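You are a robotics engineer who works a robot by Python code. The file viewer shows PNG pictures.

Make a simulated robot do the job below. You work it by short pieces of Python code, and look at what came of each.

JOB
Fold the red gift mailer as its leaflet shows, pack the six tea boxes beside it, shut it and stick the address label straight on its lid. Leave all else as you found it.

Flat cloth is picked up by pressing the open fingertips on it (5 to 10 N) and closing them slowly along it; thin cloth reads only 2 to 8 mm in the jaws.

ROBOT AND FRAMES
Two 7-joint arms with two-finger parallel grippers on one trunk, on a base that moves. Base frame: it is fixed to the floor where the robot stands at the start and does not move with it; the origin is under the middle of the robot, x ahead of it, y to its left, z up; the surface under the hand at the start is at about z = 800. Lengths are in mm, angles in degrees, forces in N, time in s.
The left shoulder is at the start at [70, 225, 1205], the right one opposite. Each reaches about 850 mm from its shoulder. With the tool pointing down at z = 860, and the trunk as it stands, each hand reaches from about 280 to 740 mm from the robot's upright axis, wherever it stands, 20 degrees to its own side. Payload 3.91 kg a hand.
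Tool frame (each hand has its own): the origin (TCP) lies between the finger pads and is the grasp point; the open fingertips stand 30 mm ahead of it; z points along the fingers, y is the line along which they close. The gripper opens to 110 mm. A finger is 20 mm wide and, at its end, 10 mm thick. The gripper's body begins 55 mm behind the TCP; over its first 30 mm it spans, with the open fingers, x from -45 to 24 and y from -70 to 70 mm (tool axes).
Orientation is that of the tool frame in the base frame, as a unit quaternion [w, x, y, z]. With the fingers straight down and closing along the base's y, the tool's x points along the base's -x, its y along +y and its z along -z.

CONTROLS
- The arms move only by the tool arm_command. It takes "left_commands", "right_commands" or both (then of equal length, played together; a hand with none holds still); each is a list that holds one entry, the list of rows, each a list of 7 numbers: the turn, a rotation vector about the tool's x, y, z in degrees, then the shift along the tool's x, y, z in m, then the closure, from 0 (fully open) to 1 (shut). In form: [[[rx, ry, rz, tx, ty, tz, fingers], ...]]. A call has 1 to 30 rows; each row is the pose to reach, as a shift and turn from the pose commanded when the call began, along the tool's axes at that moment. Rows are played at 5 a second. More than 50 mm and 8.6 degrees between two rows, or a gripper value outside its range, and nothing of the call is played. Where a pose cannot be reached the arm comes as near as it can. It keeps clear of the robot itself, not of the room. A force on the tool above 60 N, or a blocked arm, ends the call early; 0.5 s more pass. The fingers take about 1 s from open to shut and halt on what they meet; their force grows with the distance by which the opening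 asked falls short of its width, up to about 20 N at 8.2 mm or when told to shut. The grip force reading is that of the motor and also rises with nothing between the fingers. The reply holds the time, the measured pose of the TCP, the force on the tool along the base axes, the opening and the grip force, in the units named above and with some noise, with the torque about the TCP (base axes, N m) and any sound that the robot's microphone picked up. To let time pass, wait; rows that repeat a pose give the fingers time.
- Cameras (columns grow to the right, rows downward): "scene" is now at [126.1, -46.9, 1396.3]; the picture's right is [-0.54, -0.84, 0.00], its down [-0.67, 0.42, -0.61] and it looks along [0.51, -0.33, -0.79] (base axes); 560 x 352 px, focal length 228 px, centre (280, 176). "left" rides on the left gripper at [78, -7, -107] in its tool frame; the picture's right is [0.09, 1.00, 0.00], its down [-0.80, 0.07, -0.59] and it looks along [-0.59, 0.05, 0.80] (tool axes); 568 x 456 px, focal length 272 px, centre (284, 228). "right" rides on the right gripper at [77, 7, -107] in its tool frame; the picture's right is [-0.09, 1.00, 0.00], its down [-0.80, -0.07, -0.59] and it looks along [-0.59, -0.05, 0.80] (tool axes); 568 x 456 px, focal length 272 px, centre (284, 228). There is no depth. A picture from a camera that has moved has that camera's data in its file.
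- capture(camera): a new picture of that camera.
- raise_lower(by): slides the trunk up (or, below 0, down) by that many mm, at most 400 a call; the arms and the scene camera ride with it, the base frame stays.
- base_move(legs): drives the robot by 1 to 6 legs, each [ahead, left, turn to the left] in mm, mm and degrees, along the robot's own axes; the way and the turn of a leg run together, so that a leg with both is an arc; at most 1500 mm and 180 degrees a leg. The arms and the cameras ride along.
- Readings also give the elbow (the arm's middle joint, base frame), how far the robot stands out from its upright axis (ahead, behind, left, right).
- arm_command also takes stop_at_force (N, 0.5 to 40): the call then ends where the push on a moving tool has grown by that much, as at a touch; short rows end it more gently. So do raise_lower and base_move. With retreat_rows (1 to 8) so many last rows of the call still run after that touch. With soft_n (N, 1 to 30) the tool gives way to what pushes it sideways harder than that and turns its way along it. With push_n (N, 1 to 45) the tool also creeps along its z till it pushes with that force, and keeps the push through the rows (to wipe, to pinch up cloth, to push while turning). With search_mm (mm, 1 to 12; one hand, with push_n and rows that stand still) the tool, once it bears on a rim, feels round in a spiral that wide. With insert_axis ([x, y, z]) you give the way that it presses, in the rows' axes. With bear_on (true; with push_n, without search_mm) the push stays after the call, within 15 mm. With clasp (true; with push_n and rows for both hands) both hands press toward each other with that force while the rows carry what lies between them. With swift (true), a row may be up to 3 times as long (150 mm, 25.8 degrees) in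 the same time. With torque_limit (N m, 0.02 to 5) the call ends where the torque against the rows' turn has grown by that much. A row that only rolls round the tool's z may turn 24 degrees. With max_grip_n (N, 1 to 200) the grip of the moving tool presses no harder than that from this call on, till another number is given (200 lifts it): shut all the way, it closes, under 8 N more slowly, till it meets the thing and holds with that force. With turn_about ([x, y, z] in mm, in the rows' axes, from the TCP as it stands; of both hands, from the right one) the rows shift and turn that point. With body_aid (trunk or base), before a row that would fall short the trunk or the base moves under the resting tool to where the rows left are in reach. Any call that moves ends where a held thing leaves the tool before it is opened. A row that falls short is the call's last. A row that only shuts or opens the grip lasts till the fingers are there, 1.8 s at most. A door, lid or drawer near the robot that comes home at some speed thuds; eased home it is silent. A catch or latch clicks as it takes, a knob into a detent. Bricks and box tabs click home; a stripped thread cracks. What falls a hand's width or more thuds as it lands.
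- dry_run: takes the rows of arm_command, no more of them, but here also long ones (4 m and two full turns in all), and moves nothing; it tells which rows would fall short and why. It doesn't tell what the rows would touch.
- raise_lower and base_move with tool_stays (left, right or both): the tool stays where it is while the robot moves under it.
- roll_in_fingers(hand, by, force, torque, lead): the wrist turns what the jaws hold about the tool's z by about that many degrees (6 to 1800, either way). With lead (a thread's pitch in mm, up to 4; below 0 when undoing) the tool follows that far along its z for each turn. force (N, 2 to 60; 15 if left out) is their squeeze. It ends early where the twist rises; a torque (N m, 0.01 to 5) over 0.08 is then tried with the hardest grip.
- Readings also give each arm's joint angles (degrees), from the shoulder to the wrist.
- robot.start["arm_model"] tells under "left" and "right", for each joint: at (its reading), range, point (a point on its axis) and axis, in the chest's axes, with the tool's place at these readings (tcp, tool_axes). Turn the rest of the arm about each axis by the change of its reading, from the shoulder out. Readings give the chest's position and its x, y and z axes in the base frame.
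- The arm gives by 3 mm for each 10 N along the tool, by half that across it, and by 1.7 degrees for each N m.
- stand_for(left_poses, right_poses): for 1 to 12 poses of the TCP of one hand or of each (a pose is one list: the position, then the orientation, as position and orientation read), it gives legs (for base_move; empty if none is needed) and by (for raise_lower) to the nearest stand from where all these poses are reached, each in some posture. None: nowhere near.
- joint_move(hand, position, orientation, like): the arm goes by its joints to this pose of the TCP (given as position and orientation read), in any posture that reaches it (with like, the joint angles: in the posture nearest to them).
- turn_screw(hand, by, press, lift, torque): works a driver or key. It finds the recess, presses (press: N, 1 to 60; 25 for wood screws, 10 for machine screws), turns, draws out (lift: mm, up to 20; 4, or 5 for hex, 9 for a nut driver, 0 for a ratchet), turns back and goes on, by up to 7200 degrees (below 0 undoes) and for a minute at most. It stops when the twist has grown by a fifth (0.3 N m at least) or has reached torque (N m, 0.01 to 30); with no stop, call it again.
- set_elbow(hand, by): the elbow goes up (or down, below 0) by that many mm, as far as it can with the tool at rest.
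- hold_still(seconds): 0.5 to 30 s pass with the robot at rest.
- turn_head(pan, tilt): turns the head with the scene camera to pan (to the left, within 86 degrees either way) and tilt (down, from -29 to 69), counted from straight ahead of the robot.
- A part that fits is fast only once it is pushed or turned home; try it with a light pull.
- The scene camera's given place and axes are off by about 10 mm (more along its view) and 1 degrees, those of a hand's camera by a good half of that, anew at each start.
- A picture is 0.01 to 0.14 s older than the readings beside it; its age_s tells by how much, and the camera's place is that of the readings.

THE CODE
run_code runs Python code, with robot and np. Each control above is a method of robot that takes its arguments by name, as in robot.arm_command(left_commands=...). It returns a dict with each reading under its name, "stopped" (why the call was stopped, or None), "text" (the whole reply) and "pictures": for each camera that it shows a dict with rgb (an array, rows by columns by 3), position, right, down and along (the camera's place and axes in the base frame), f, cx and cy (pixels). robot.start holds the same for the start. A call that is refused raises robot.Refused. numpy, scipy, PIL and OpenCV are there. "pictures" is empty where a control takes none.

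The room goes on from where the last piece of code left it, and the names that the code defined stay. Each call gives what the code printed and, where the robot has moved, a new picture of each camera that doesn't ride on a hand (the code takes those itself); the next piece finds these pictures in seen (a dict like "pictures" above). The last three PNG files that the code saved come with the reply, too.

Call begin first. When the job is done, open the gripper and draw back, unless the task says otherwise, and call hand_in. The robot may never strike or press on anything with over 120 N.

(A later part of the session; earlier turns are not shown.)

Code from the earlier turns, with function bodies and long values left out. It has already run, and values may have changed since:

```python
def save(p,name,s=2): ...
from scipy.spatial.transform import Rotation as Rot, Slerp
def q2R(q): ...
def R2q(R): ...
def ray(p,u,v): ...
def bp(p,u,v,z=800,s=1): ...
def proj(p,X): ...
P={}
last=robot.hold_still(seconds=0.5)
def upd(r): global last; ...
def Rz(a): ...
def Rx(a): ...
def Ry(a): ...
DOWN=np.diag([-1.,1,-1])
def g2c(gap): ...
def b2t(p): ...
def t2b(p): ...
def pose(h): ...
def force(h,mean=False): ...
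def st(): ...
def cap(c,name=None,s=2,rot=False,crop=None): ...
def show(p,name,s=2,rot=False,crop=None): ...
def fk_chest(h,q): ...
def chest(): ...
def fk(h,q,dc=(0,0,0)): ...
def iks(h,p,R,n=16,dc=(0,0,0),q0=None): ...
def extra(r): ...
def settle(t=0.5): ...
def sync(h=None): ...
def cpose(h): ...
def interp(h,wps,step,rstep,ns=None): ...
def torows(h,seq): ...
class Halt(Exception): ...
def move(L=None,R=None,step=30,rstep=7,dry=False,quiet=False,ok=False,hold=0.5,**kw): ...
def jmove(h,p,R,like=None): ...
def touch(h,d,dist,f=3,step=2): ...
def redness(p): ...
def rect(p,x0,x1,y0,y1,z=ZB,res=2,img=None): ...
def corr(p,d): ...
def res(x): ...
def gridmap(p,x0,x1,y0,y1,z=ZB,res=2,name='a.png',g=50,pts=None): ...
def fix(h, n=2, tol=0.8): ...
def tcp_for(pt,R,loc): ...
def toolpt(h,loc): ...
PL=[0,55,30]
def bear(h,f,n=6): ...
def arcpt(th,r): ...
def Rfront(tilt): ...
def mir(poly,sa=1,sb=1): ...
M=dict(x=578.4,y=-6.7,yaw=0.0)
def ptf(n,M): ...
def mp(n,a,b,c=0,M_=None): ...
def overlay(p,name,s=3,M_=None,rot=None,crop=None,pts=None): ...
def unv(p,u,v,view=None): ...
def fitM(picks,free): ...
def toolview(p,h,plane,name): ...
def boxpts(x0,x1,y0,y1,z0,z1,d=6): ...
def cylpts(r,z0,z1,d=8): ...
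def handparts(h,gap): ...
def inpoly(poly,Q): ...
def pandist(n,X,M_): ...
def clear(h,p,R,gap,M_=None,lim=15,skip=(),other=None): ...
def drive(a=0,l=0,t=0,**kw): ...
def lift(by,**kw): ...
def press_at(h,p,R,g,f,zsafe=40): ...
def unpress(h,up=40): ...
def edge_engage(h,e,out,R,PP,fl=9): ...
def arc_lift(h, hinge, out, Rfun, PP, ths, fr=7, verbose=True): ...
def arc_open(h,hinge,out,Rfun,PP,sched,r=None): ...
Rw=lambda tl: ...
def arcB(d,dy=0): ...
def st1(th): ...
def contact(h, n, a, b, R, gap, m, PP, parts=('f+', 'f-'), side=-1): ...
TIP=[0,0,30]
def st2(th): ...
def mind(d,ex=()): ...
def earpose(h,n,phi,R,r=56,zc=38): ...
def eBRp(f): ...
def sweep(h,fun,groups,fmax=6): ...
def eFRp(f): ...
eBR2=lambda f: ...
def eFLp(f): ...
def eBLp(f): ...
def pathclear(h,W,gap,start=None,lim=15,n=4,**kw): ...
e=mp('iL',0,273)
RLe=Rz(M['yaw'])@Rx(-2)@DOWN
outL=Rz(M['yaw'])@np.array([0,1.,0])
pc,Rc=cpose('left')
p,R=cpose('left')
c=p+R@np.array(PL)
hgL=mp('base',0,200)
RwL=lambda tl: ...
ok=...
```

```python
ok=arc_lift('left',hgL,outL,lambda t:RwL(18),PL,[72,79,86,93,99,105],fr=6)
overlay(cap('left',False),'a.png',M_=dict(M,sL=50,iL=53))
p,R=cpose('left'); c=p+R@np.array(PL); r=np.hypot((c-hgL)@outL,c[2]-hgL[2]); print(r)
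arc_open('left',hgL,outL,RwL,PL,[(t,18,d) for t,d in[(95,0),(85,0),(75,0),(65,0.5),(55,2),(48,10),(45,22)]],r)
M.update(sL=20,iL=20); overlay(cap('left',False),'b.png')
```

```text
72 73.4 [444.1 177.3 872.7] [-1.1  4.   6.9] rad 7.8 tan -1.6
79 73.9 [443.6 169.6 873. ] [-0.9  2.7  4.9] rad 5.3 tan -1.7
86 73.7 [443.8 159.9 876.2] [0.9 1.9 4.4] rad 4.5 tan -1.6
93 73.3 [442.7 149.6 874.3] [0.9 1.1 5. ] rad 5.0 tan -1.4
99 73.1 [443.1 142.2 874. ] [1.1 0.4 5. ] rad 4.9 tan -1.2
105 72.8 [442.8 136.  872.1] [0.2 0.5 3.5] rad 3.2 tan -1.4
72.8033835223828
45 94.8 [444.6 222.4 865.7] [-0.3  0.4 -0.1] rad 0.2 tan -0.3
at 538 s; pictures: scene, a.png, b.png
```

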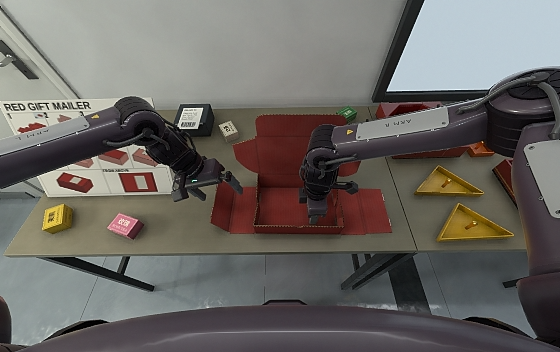

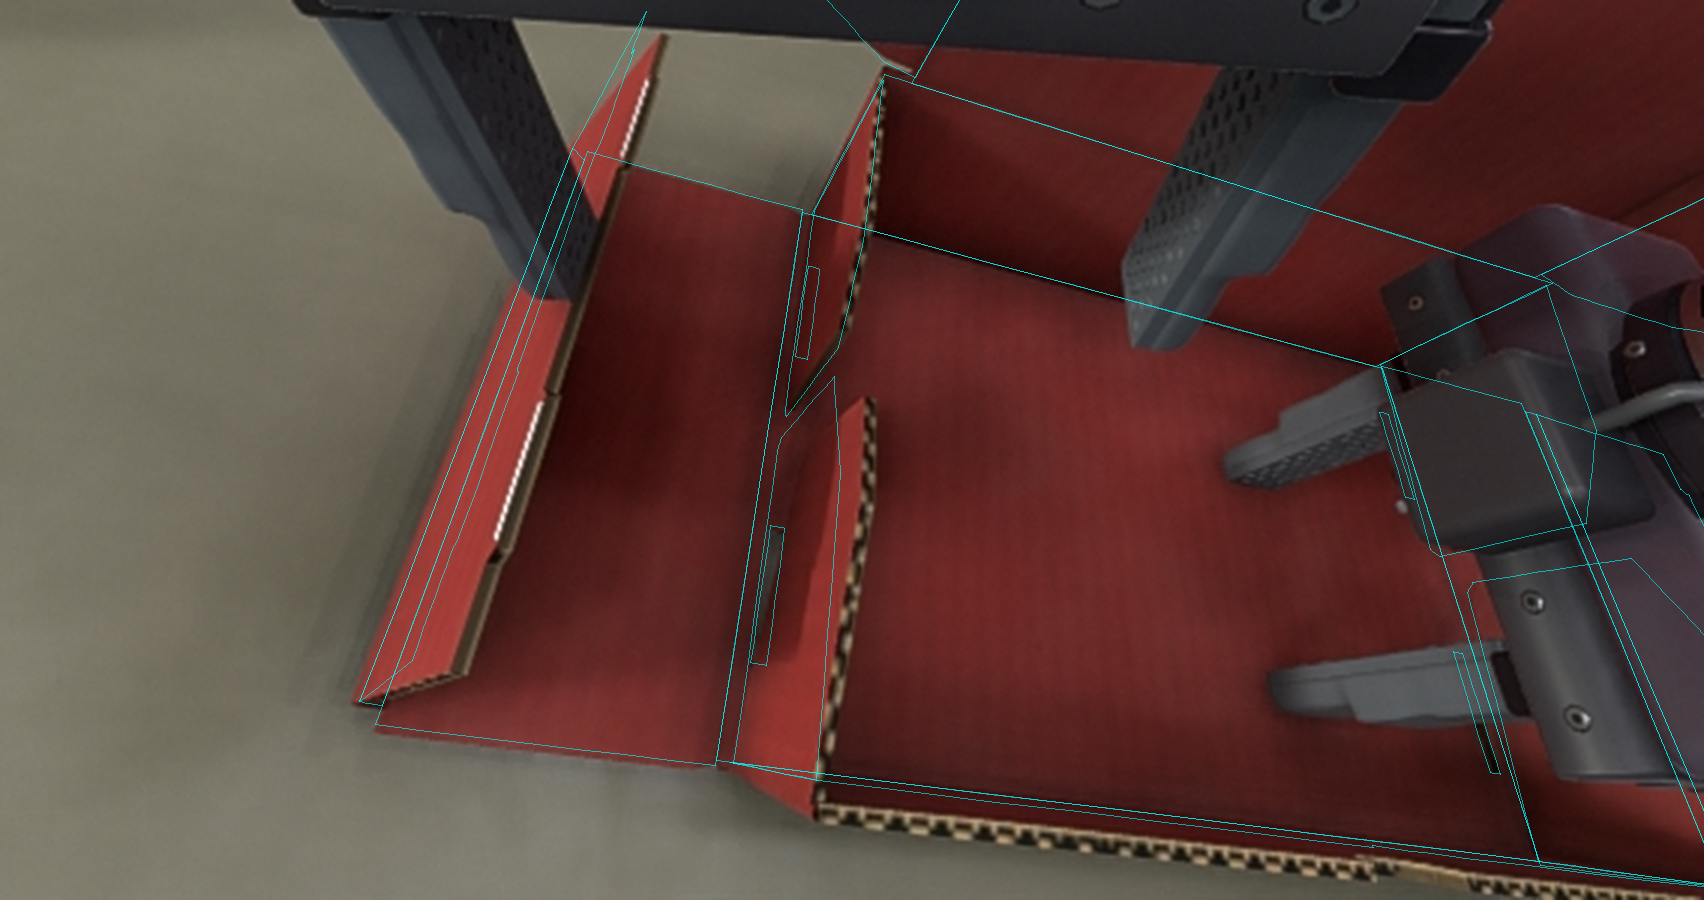

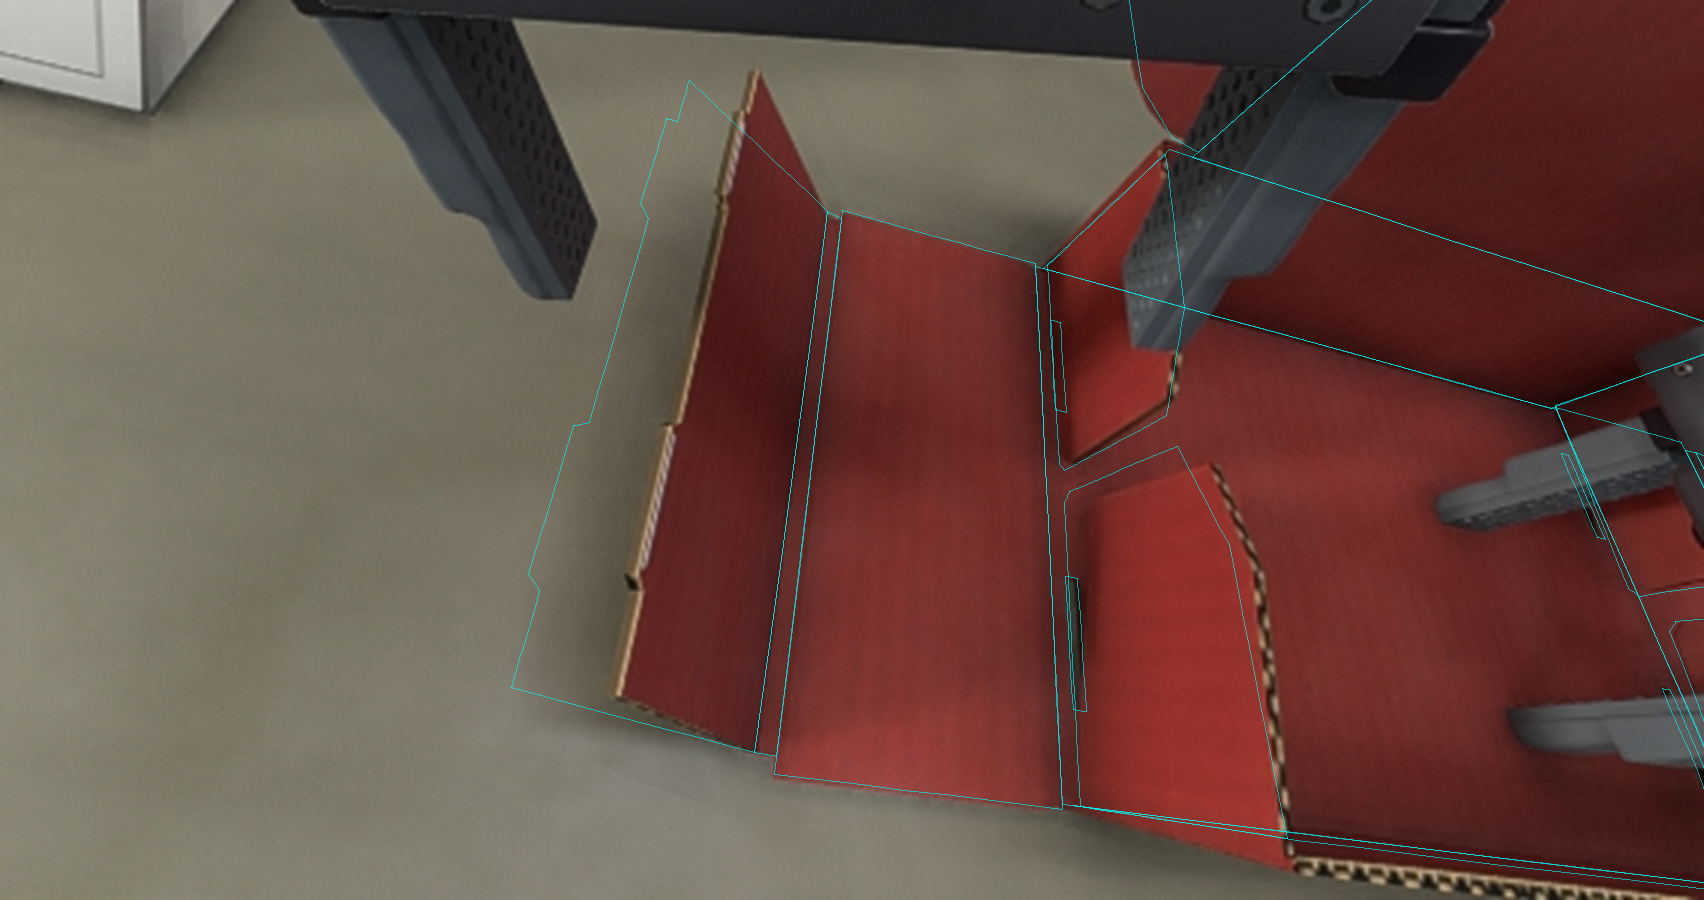

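```python
p=P['left']
fitM([(p,'iL',-73.5,274,624,697),(p,'iL',73.5,274,761,72),(p,'iL',-76.5,203,757,750),(p,'oL',-80,197,775,778),(p,'oL',80,197,845,208),(p,'eFL',-134,195,1217,464),(p,'F',-152,120,1293,858),(p,'B',151.5,120,1168,142),(p,'eBL',134,195,1172,400)],['x','y','sL','iL','F','B','eFL','eBL'])
def sidepinch(sn,o,psi,depth=34):
    s=1 if sn=='L' else -1; m=dict(M); m['o'+sn]=o; m['s'+sn]=(psi-o)/2; m['i'+sn]=(psi-o)/2
    R=Rz(M['yaw'])@Rx(-s*(90-psi))@DOWN
    return tcp_for(mp('i'+sn,-3,s*(274-depth),-1.3,m),R,TIP),R,m
psi0=M['sL']+M['iL']; print(psi0)
oth=('right',*pose('right'),55)
for o in (0,40,82):
    p,R,m=sidepinch('L',o,psi0+(92-psi0)*o/82); print(p,clear('left',p,R,3,m,skip=('iL',),other=oth))
p,R,m=sidepinch('L',0,psi0); print(clear('left',p,R,40,m,skip=('iL',)))
move(L=[(p-R[:,2]*50,R,g2c(45))]); fix('left',2,1.0)
move(L=[(p,R)],step=15); fix('left',1,1.0)
overlay(cap('left',False),'a.png')
```

```text
{'x': 436.4, 'y': -44.5, 'sL': -27.1, 'iL': 86.1, 'F': 85.6, 'B': 87.8, 'eFL': 96.3, 'eBL': 89.6} res [ 0.  -0.1 -0.1 -0.6  1.9 -1.   0.2  1.4  0.9 -0.7 -0.5  1.3 -2.2  0.1  0.2  0.4  0.1 -0.2]
58.96979179329816
[440.1 193.3 862.2] {}
[439.1 157.  919.3] {}
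[437.1  88.3 948.5] {}
{}
  off target left [-2.1 -0.1 -3.6] 0.4 F [0.4 0.3 0.3]
  off target left [ 0.3 -1.8 -1.1] 0.4 F [-0.2  0.4 -0.1]
  off target left [-0.7 -0.8  1.9] 0.3 F [ 0.2 -0.3  0.3]
at 544 s; pictures: scene, a.png
```

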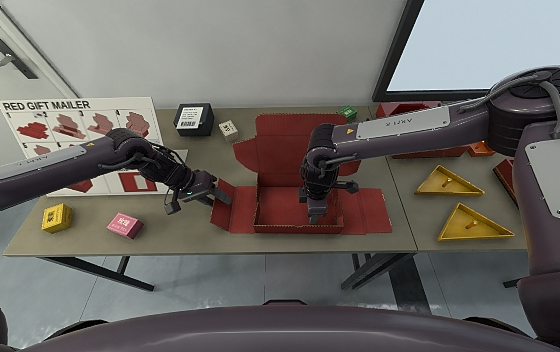

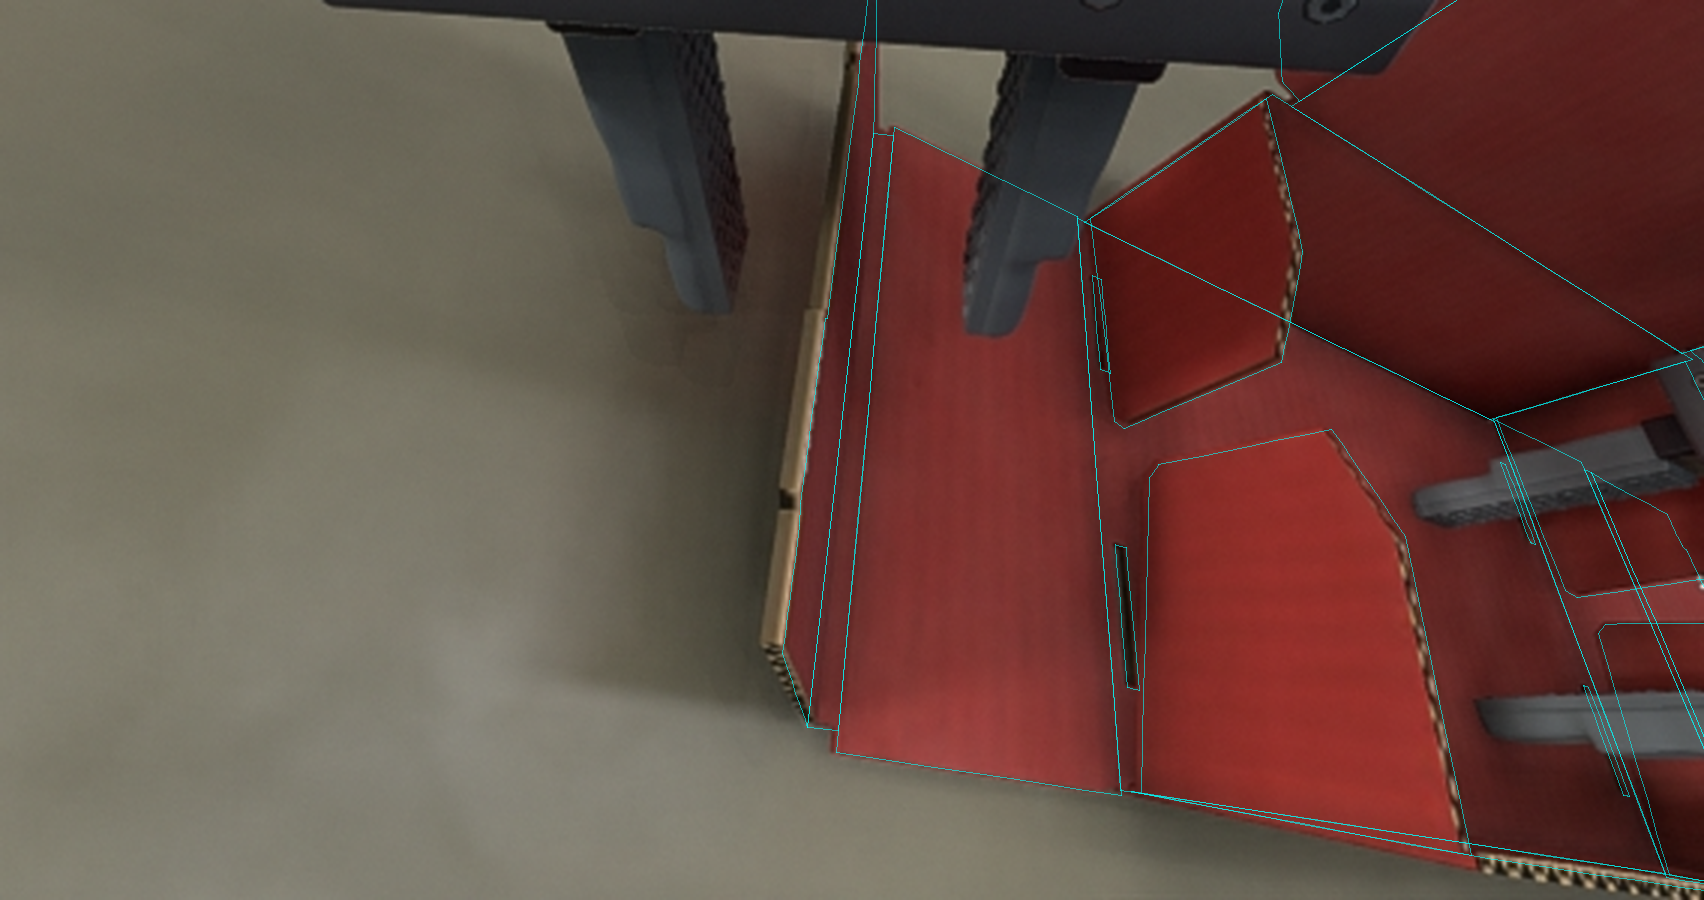

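```python
M.update(sL=0,iL=60)
move(L=[(None,None,1.0)]*3,max_grip_n=10); st()
def carry_setup(h,sn):
    s=1 if sn=='L' else -1; p0,R0=cpose(h); ax=Rz(M['yaw'])@np.array([s,0,0.]); cr=mp('base',0,s*123.3); H0=mp('o'+sn,0,s*203)
    out=Rz(M['yaw'])@np.array([0,s,0.])
    def f(o,dpsi,dr=0):
        Ro=Rot.from_rotvec(ax*np.radians(o)).as_matrix(); Rp=Rot.from_rotvec(ax*np.radians(dpsi)).as_matrix()
        return cr+Ro@(H0-cr+out*dr)+Rp@(p0-H0),Rp@R0,Ro@out
    return f
def carry(h,f,steps,dr=0):
    for o,dp in steps:
        p,R,e=f(o,dp,dr); move(**{h[0].upper():[(p,R)]},quiet=True,hold=0); settle(); F=force(h,True)
        print(o,dp,round(dr,1),F,'rad',round(F@e,1),last[h+'_finger_gap'])
        if np.linalg.norm(F)>14: return False,dr
        dr+=np.clip(F@e*0.25,-1.5,1.5)
    return True,dr
fL=carry_setup('left','L')
ok,dr=carry('left',fL,[(o,o*0.4) for o in (4,10,18,26,34,42,50,58,64)])
overlay(cap('left',False),'a.png',M_=dict(M,oL=64,iL=22)); overlay(cap('scene',False),'b.png',M_=dict(M,oL=64,iL=22))
```

```text
off target left [ 2.  -0.8 -0.5] 0.3 F [0.  0.1 0. ]
  left [442.  192.6 861.7] z [ -2. -51. -86.] F [0.  0.1 0. ] gap 2.6 gf 10.6 q [  77.   61. -101.  100.  -51.   15.  127.]
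  right [423.5 -90.7 833.9] z [   0.   -0. -100.] F [-1.7 -2.9 28.4] gap 55.0 gf 0.2 q [  93.   22. -121.   98.  -60.   -2.   75.]
4 1.6 0 [-0.9 -1.6 -1.1] rad -1.7 2.6
10 4.0 -0.4 [-0.9  1.5 -1.2] rad 1.2 2.6
18 7.2 -0.1 [-0.3 -1.4 -2.3] rad -2.0 2.6
26 10.4 -0.6 [-0.6 -1.  -3. ] rad -2.2 2.6
34 13.600000000000001 -1.2 [-0.2  0.2 -2.4] rad -1.2 2.6
42 16.8 -1.5 [ 1.9  1.8 -1.4] rad 0.4 2.6
50 20.0 -1.4 [ 1.6  2.7 -1.1] rad 0.9 2.8
58 23.200000000000003 -1.1 [ 2.2  1.5 -1.3] rad -0.2 2.3
64 25.6 -1.2 [-0.5  2.5  0.7] rad 1.7 2.6
at 558 s; pictures: scene, a.png, b.png
```

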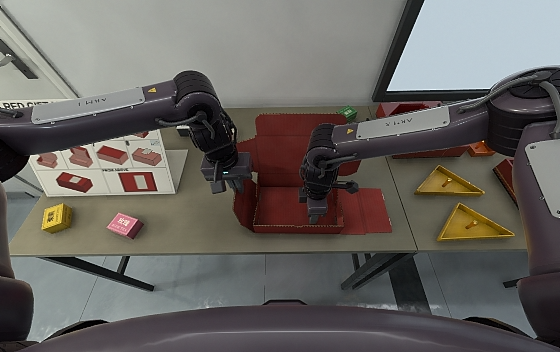

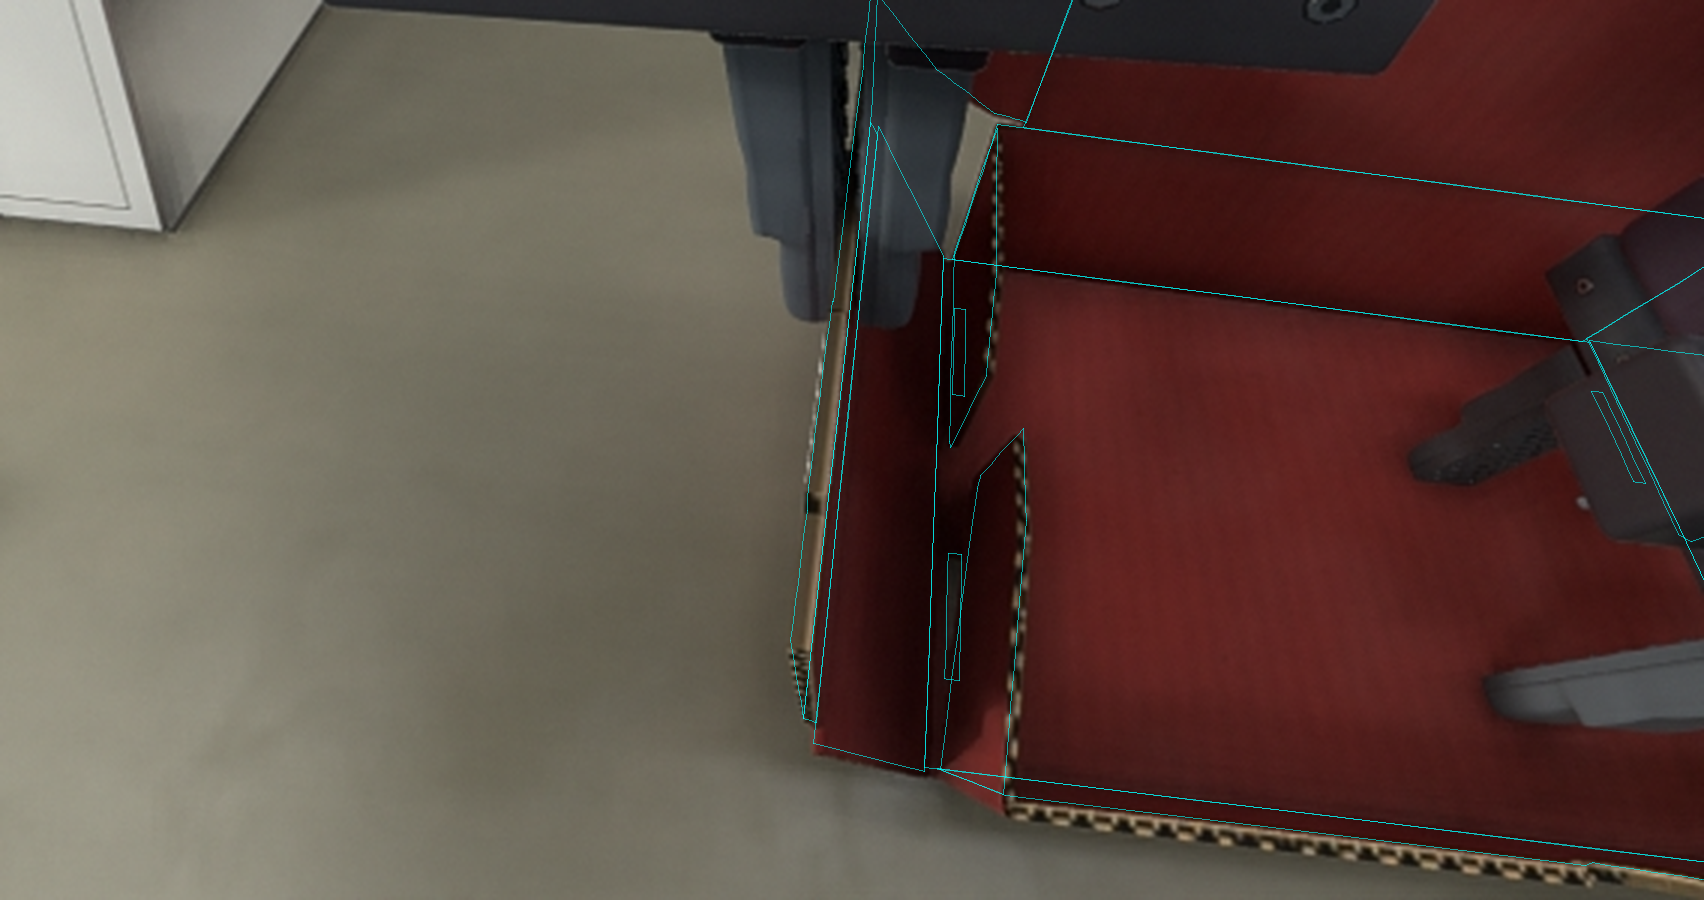

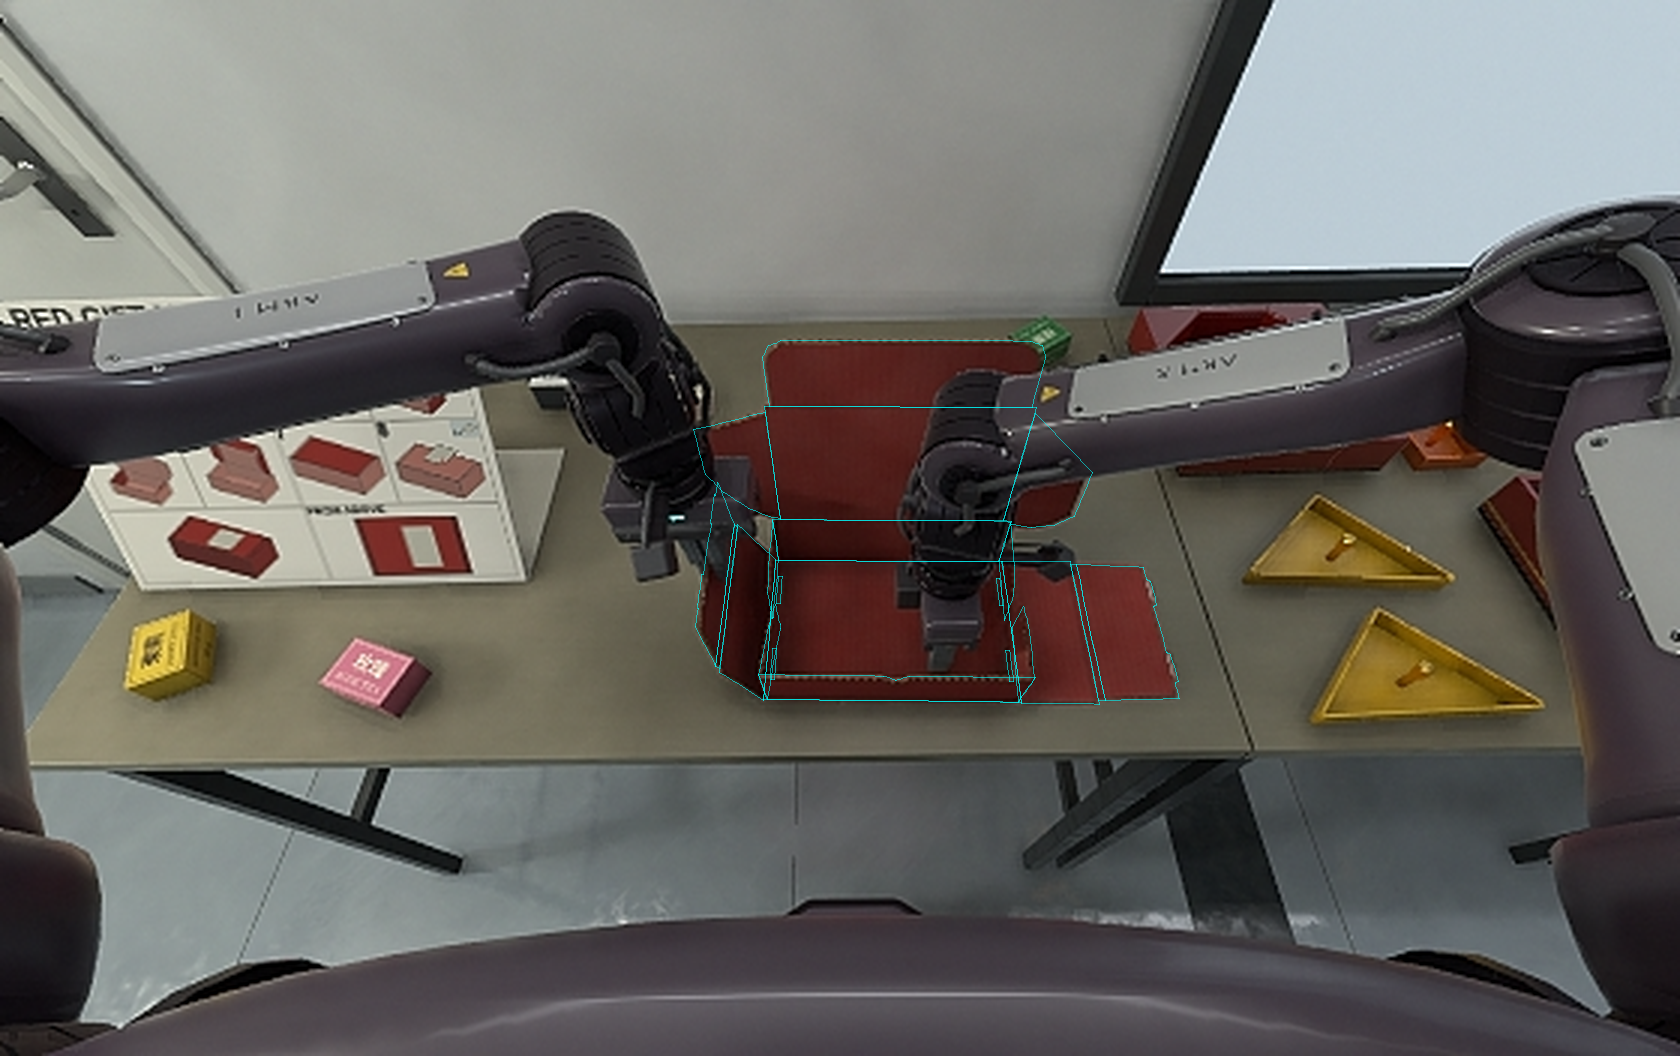

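```python
ok,dr=carry('left',fL,[(70,28),(76,31),(82,34),(87,37)],dr)
overlay(cap('left',False),'a.png',M_=dict(M,oL=87,iL=10))
if ok:
    ok,dr=carry('left',fL,[(78,36),(68,35),(58,34),(48,33)],dr)
    move(L=[(None,None,g2c(50))]*3,max_grip_n=200)
    M.update(oL=46,iL=47); overlay(cap('left',False),'b.png'); overlay(cap('scene',False),'c.png')
```

```text
70 28 -0.7 [-2.6  3.1  2. ] rad 3.0 2.6
76 31 -0.0 [-2.6  1.2 -1.8] rad -1.5 2.5
82 34 -0.4 [-2.7  2.2  0.2] rad 0.5 2.8
87 37 -0.2 [-2.7  1.8  2.5] rad 2.6 2.6
78 36 0.4 [-2.9  0.8 -1.1] rad -0.9 2.6
68 35 0.2 [-4.2  0.7 -0.8] rad -0.5 2.6
58 34 0.1 [-2.8 -0.5 -1.7] rad -1.8 2.6
48 33 -0.4 [-4.7 -0.4  0.2] rad -0.2 2.6
  off target left [ 1.9 -1.  -1.2] 0.8 F [ 0.2 -0.3 -0. ]
at 569 s; pictures: scene, a.png, b.png, c.png
```

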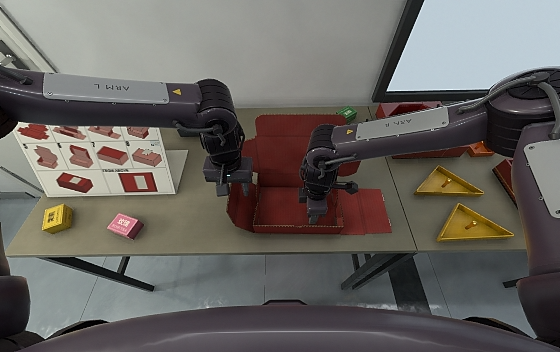

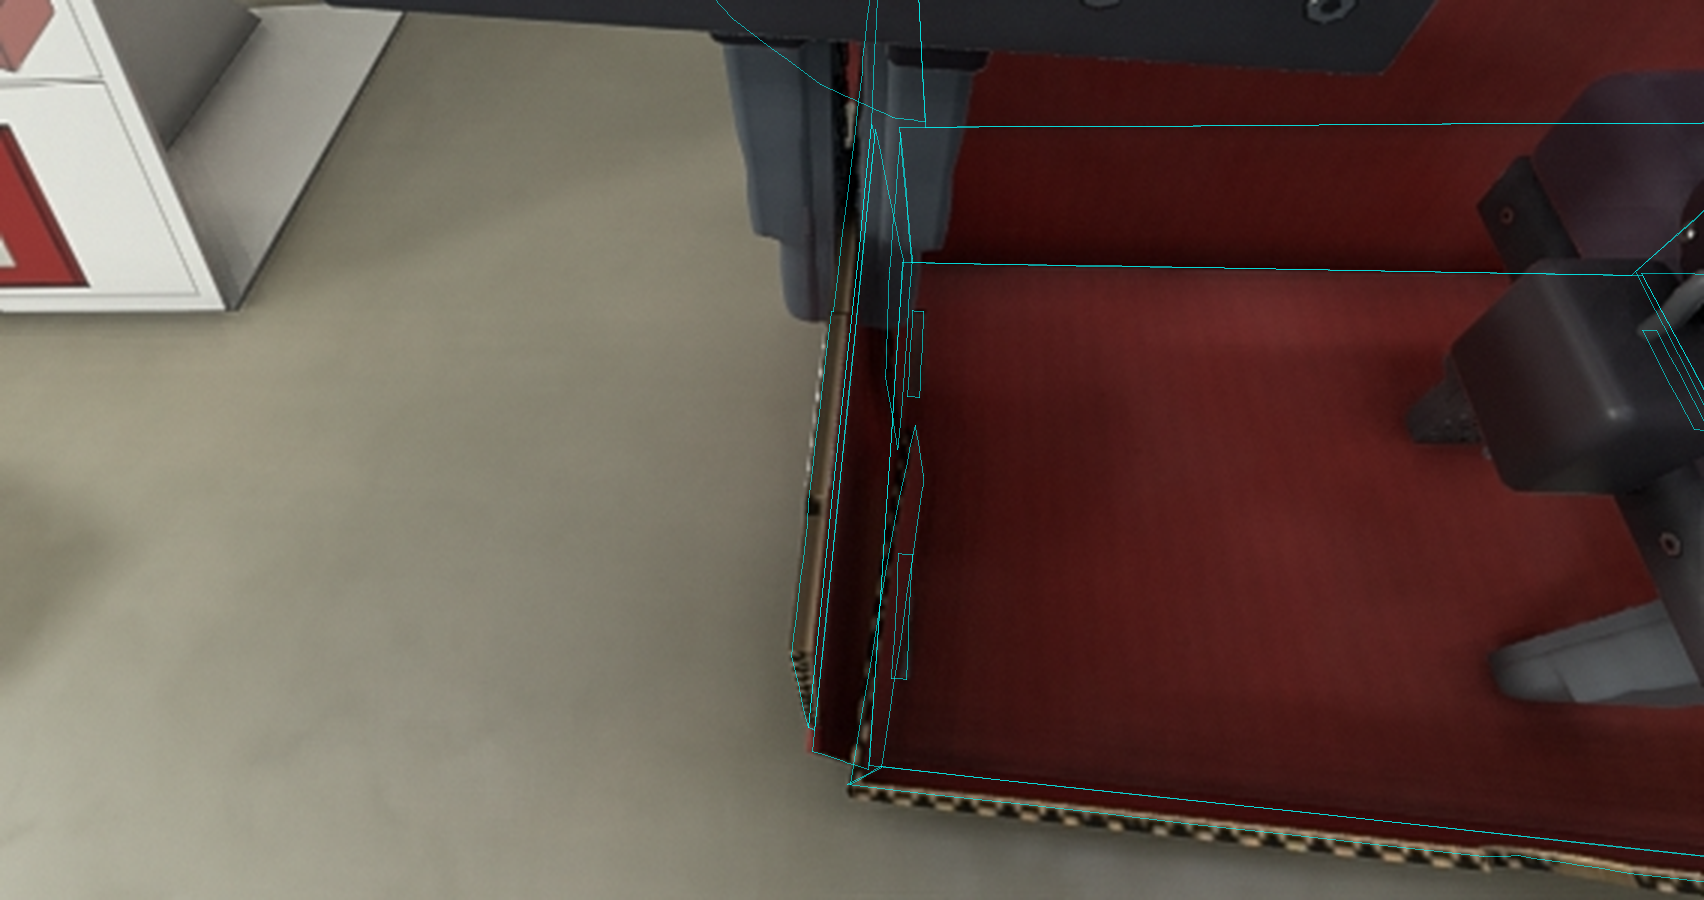

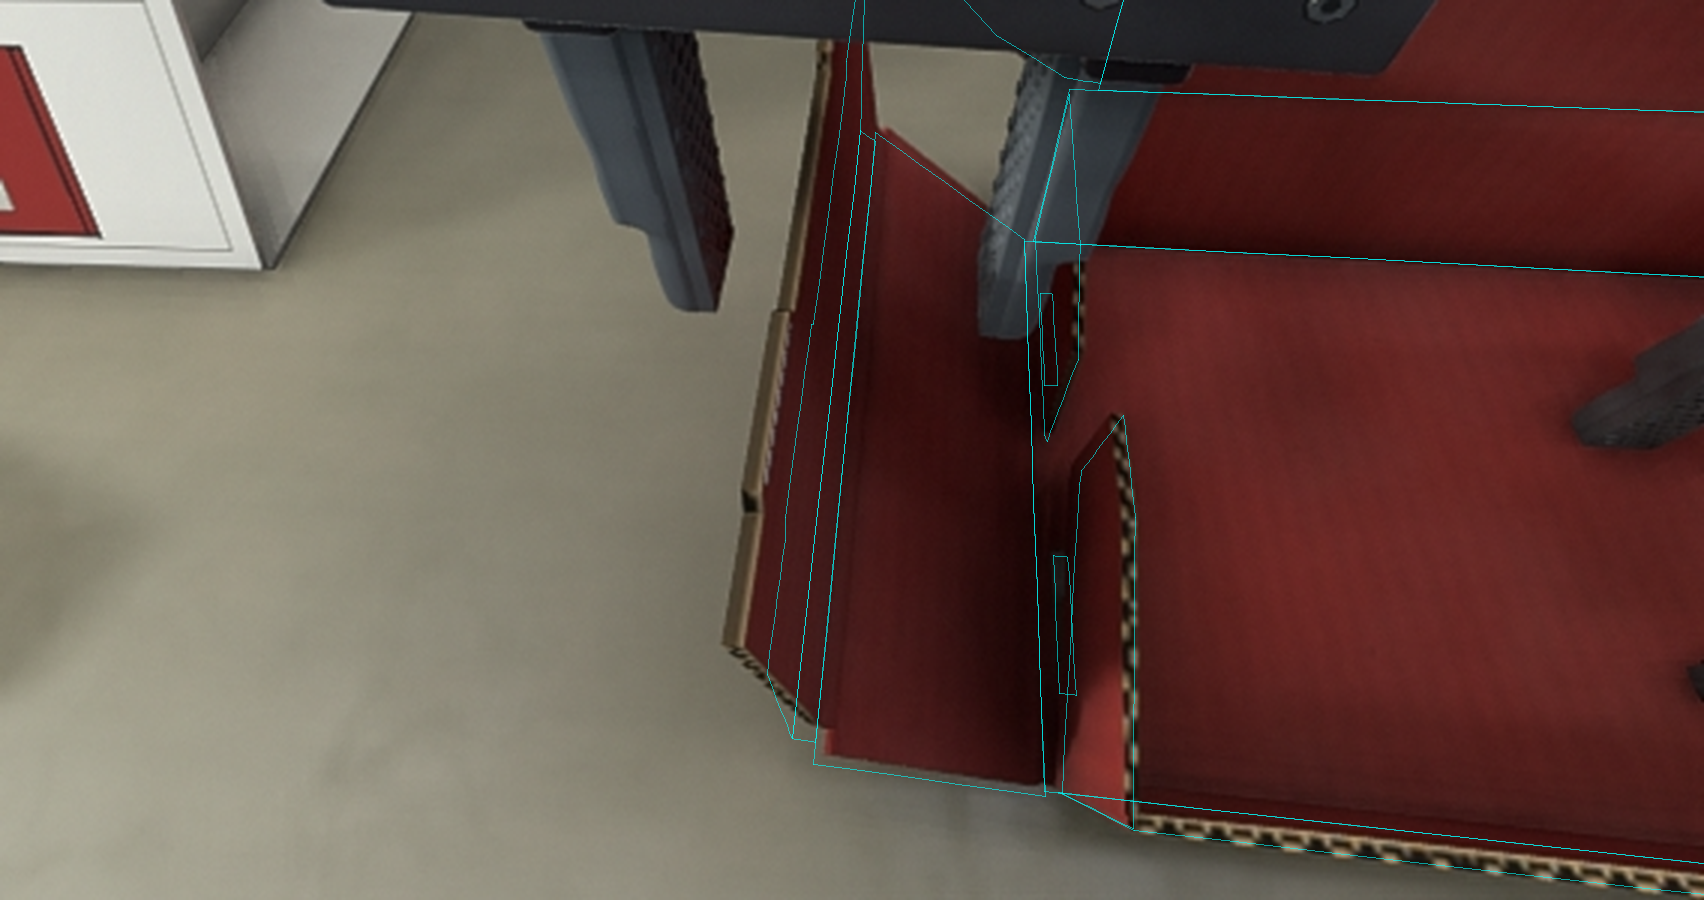

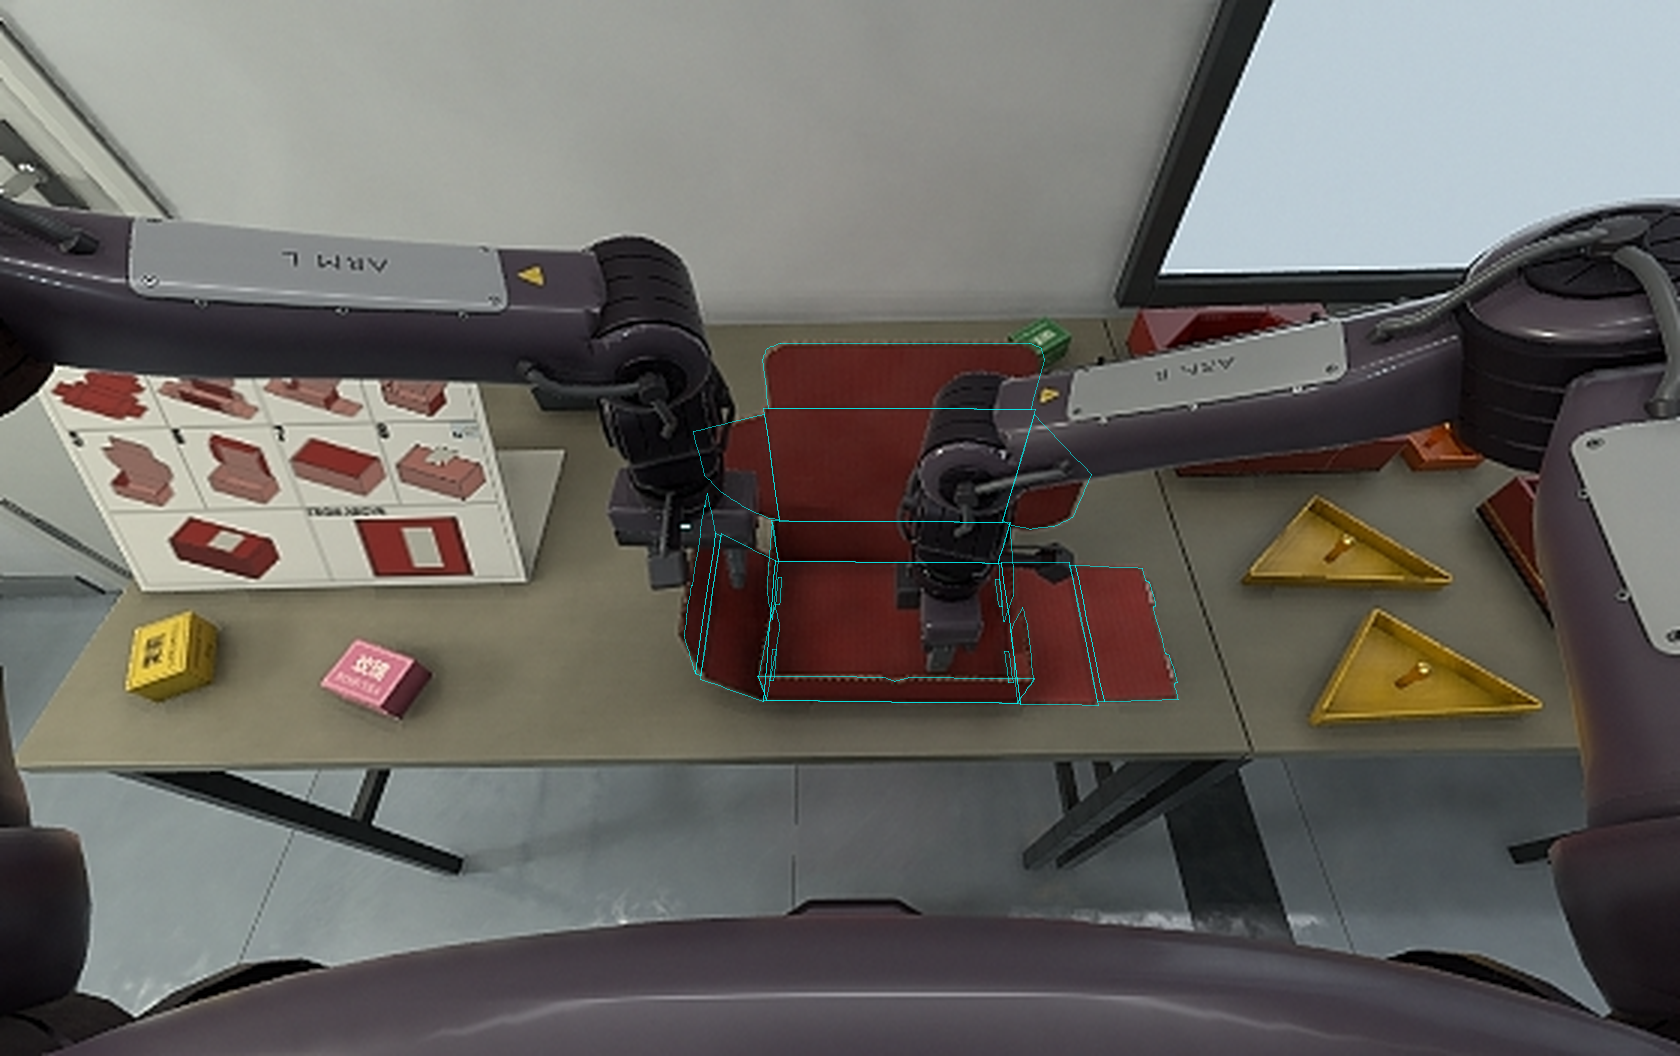

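```python
M.update(oL=49,iL=36,x=437,yaw=-1.9)
pc,Rc=cpose('left'); move(L=[(pc-Rc[:,2]*50,Rc)])
def rollpose(sn,s_,z_,tau,gap,a=-3):
    s=1 if sn=='L' else -1; R=Rz(M['yaw'])@Rx(-s*tau)@DOWN
    return tcp_for(mp('base',a,s*(123.3+s_),z_),R,[0,s*gap/2,30]),R,g2c(gap)
p,R,g=rollpose('L',95,48,72,60)
app=[(pc-Rc[:,2]*50+[0,90,0],Rz(M['yaw'])@Rx(-35)@DOWN,g),(p,R,g)]
print(pathclear('left',app,60))
W=[rollpose('L',*x,60) for x in[(60,48,72),(30,54,72),(3.5,58,72),(3.5,58,45),(3.5,58,20),(3.5,58,0),(3.5,38,0)]]
for w_ in W: print(clear('left',w_[0],w_[1],60,skip=('oL','sL','iL'),other=oth,lim=12))
r=move(L=app+W,dry=True)
```

```text
off target left [ 3.6 -0.3 -1.7] 0.7 F [ 0.1 -0.  -0.2]
{'f-:iL': 13.7}
{}
{}
{'f+:eBL': 4.0}
{'f+:eBL': 4.0}
{'f+:eBL': 4.0}
{'f+:eBL': 4.0}
{'f+:eFL': 12.0, 'f+:eBL': 4.0}
dry: every row is in reach
at 570 s; pictures: scene
```

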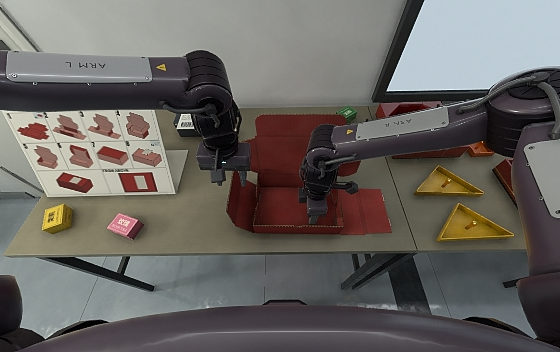

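```python
move(L=app); fix('left',2,1.2)
def steps(h,W,fmax=10,step=10):
    for w_ in W:
        move(**{h[0].upper():[w_]},quiet=True,hold=0,step=step); r=last; e=extra(r); settle(); F=force(h,True)
        print(pose(h)[0]-cpose(h)[0],F,'gap',last[h+'_finger_gap'],last[h+'_grip_force'],e)
        if np.linalg.norm(F)>fmax: print('force!'); return False
    return True
ok=steps('left',[rollpose('L',*x,60) for x in[(65,48,72),(45,51,72),(25,55,72),(12,58,70),(5,58,66)]])
overlay(cap('left',False),'a.png',M_=dict(M,oL=88,iL=30))
if ok:
    ok=steps('left',[rollpose('L',4.5,58,t,60) for t in(56,46,36,26,16)])
    overlay(cap('left',False),'b.png',M_=dict(M,oL=88,iL=95))
```

```text
[ 3.   0.1 -1. ] [-0.   0.1  0.4] gap 59.6 0.1 
[ 1.3  0.3 -0.4] [0.4 0.4 0.1] gap 59.6 0.1 
[ 2.3  1.4 -0.3] [-0.2  0.4  0.2] gap 59.6 0.0 
[1.4 0.2 0.6] [-0.1  1.3 -0.1] gap 59.6 0.0 
[0.5 0.6 0.2] [0.6 0.6 0.3] gap 59.6 0.6 
[ 1.1  1.6 -0.1] [-0.3  0.5  1. ] gap 59.6 0.2 
[ 1.8  1.2 -0.6] [0.  0.4 1.6] gap 59.5 0.3 
[ 2.2  1.9 -0.2] [-0.5  0.8  1. ] gap 59.5 0.0 
[ 2.6  0.3 -0.8] [-0.   0.4  1.6] gap 59.2 0.5 
[ 2.3  0.1 -0.6] [-0.4 -0.7  1.5] gap 59.6 0.4
at 587 s; pictures: scene, a.png, b.png
```

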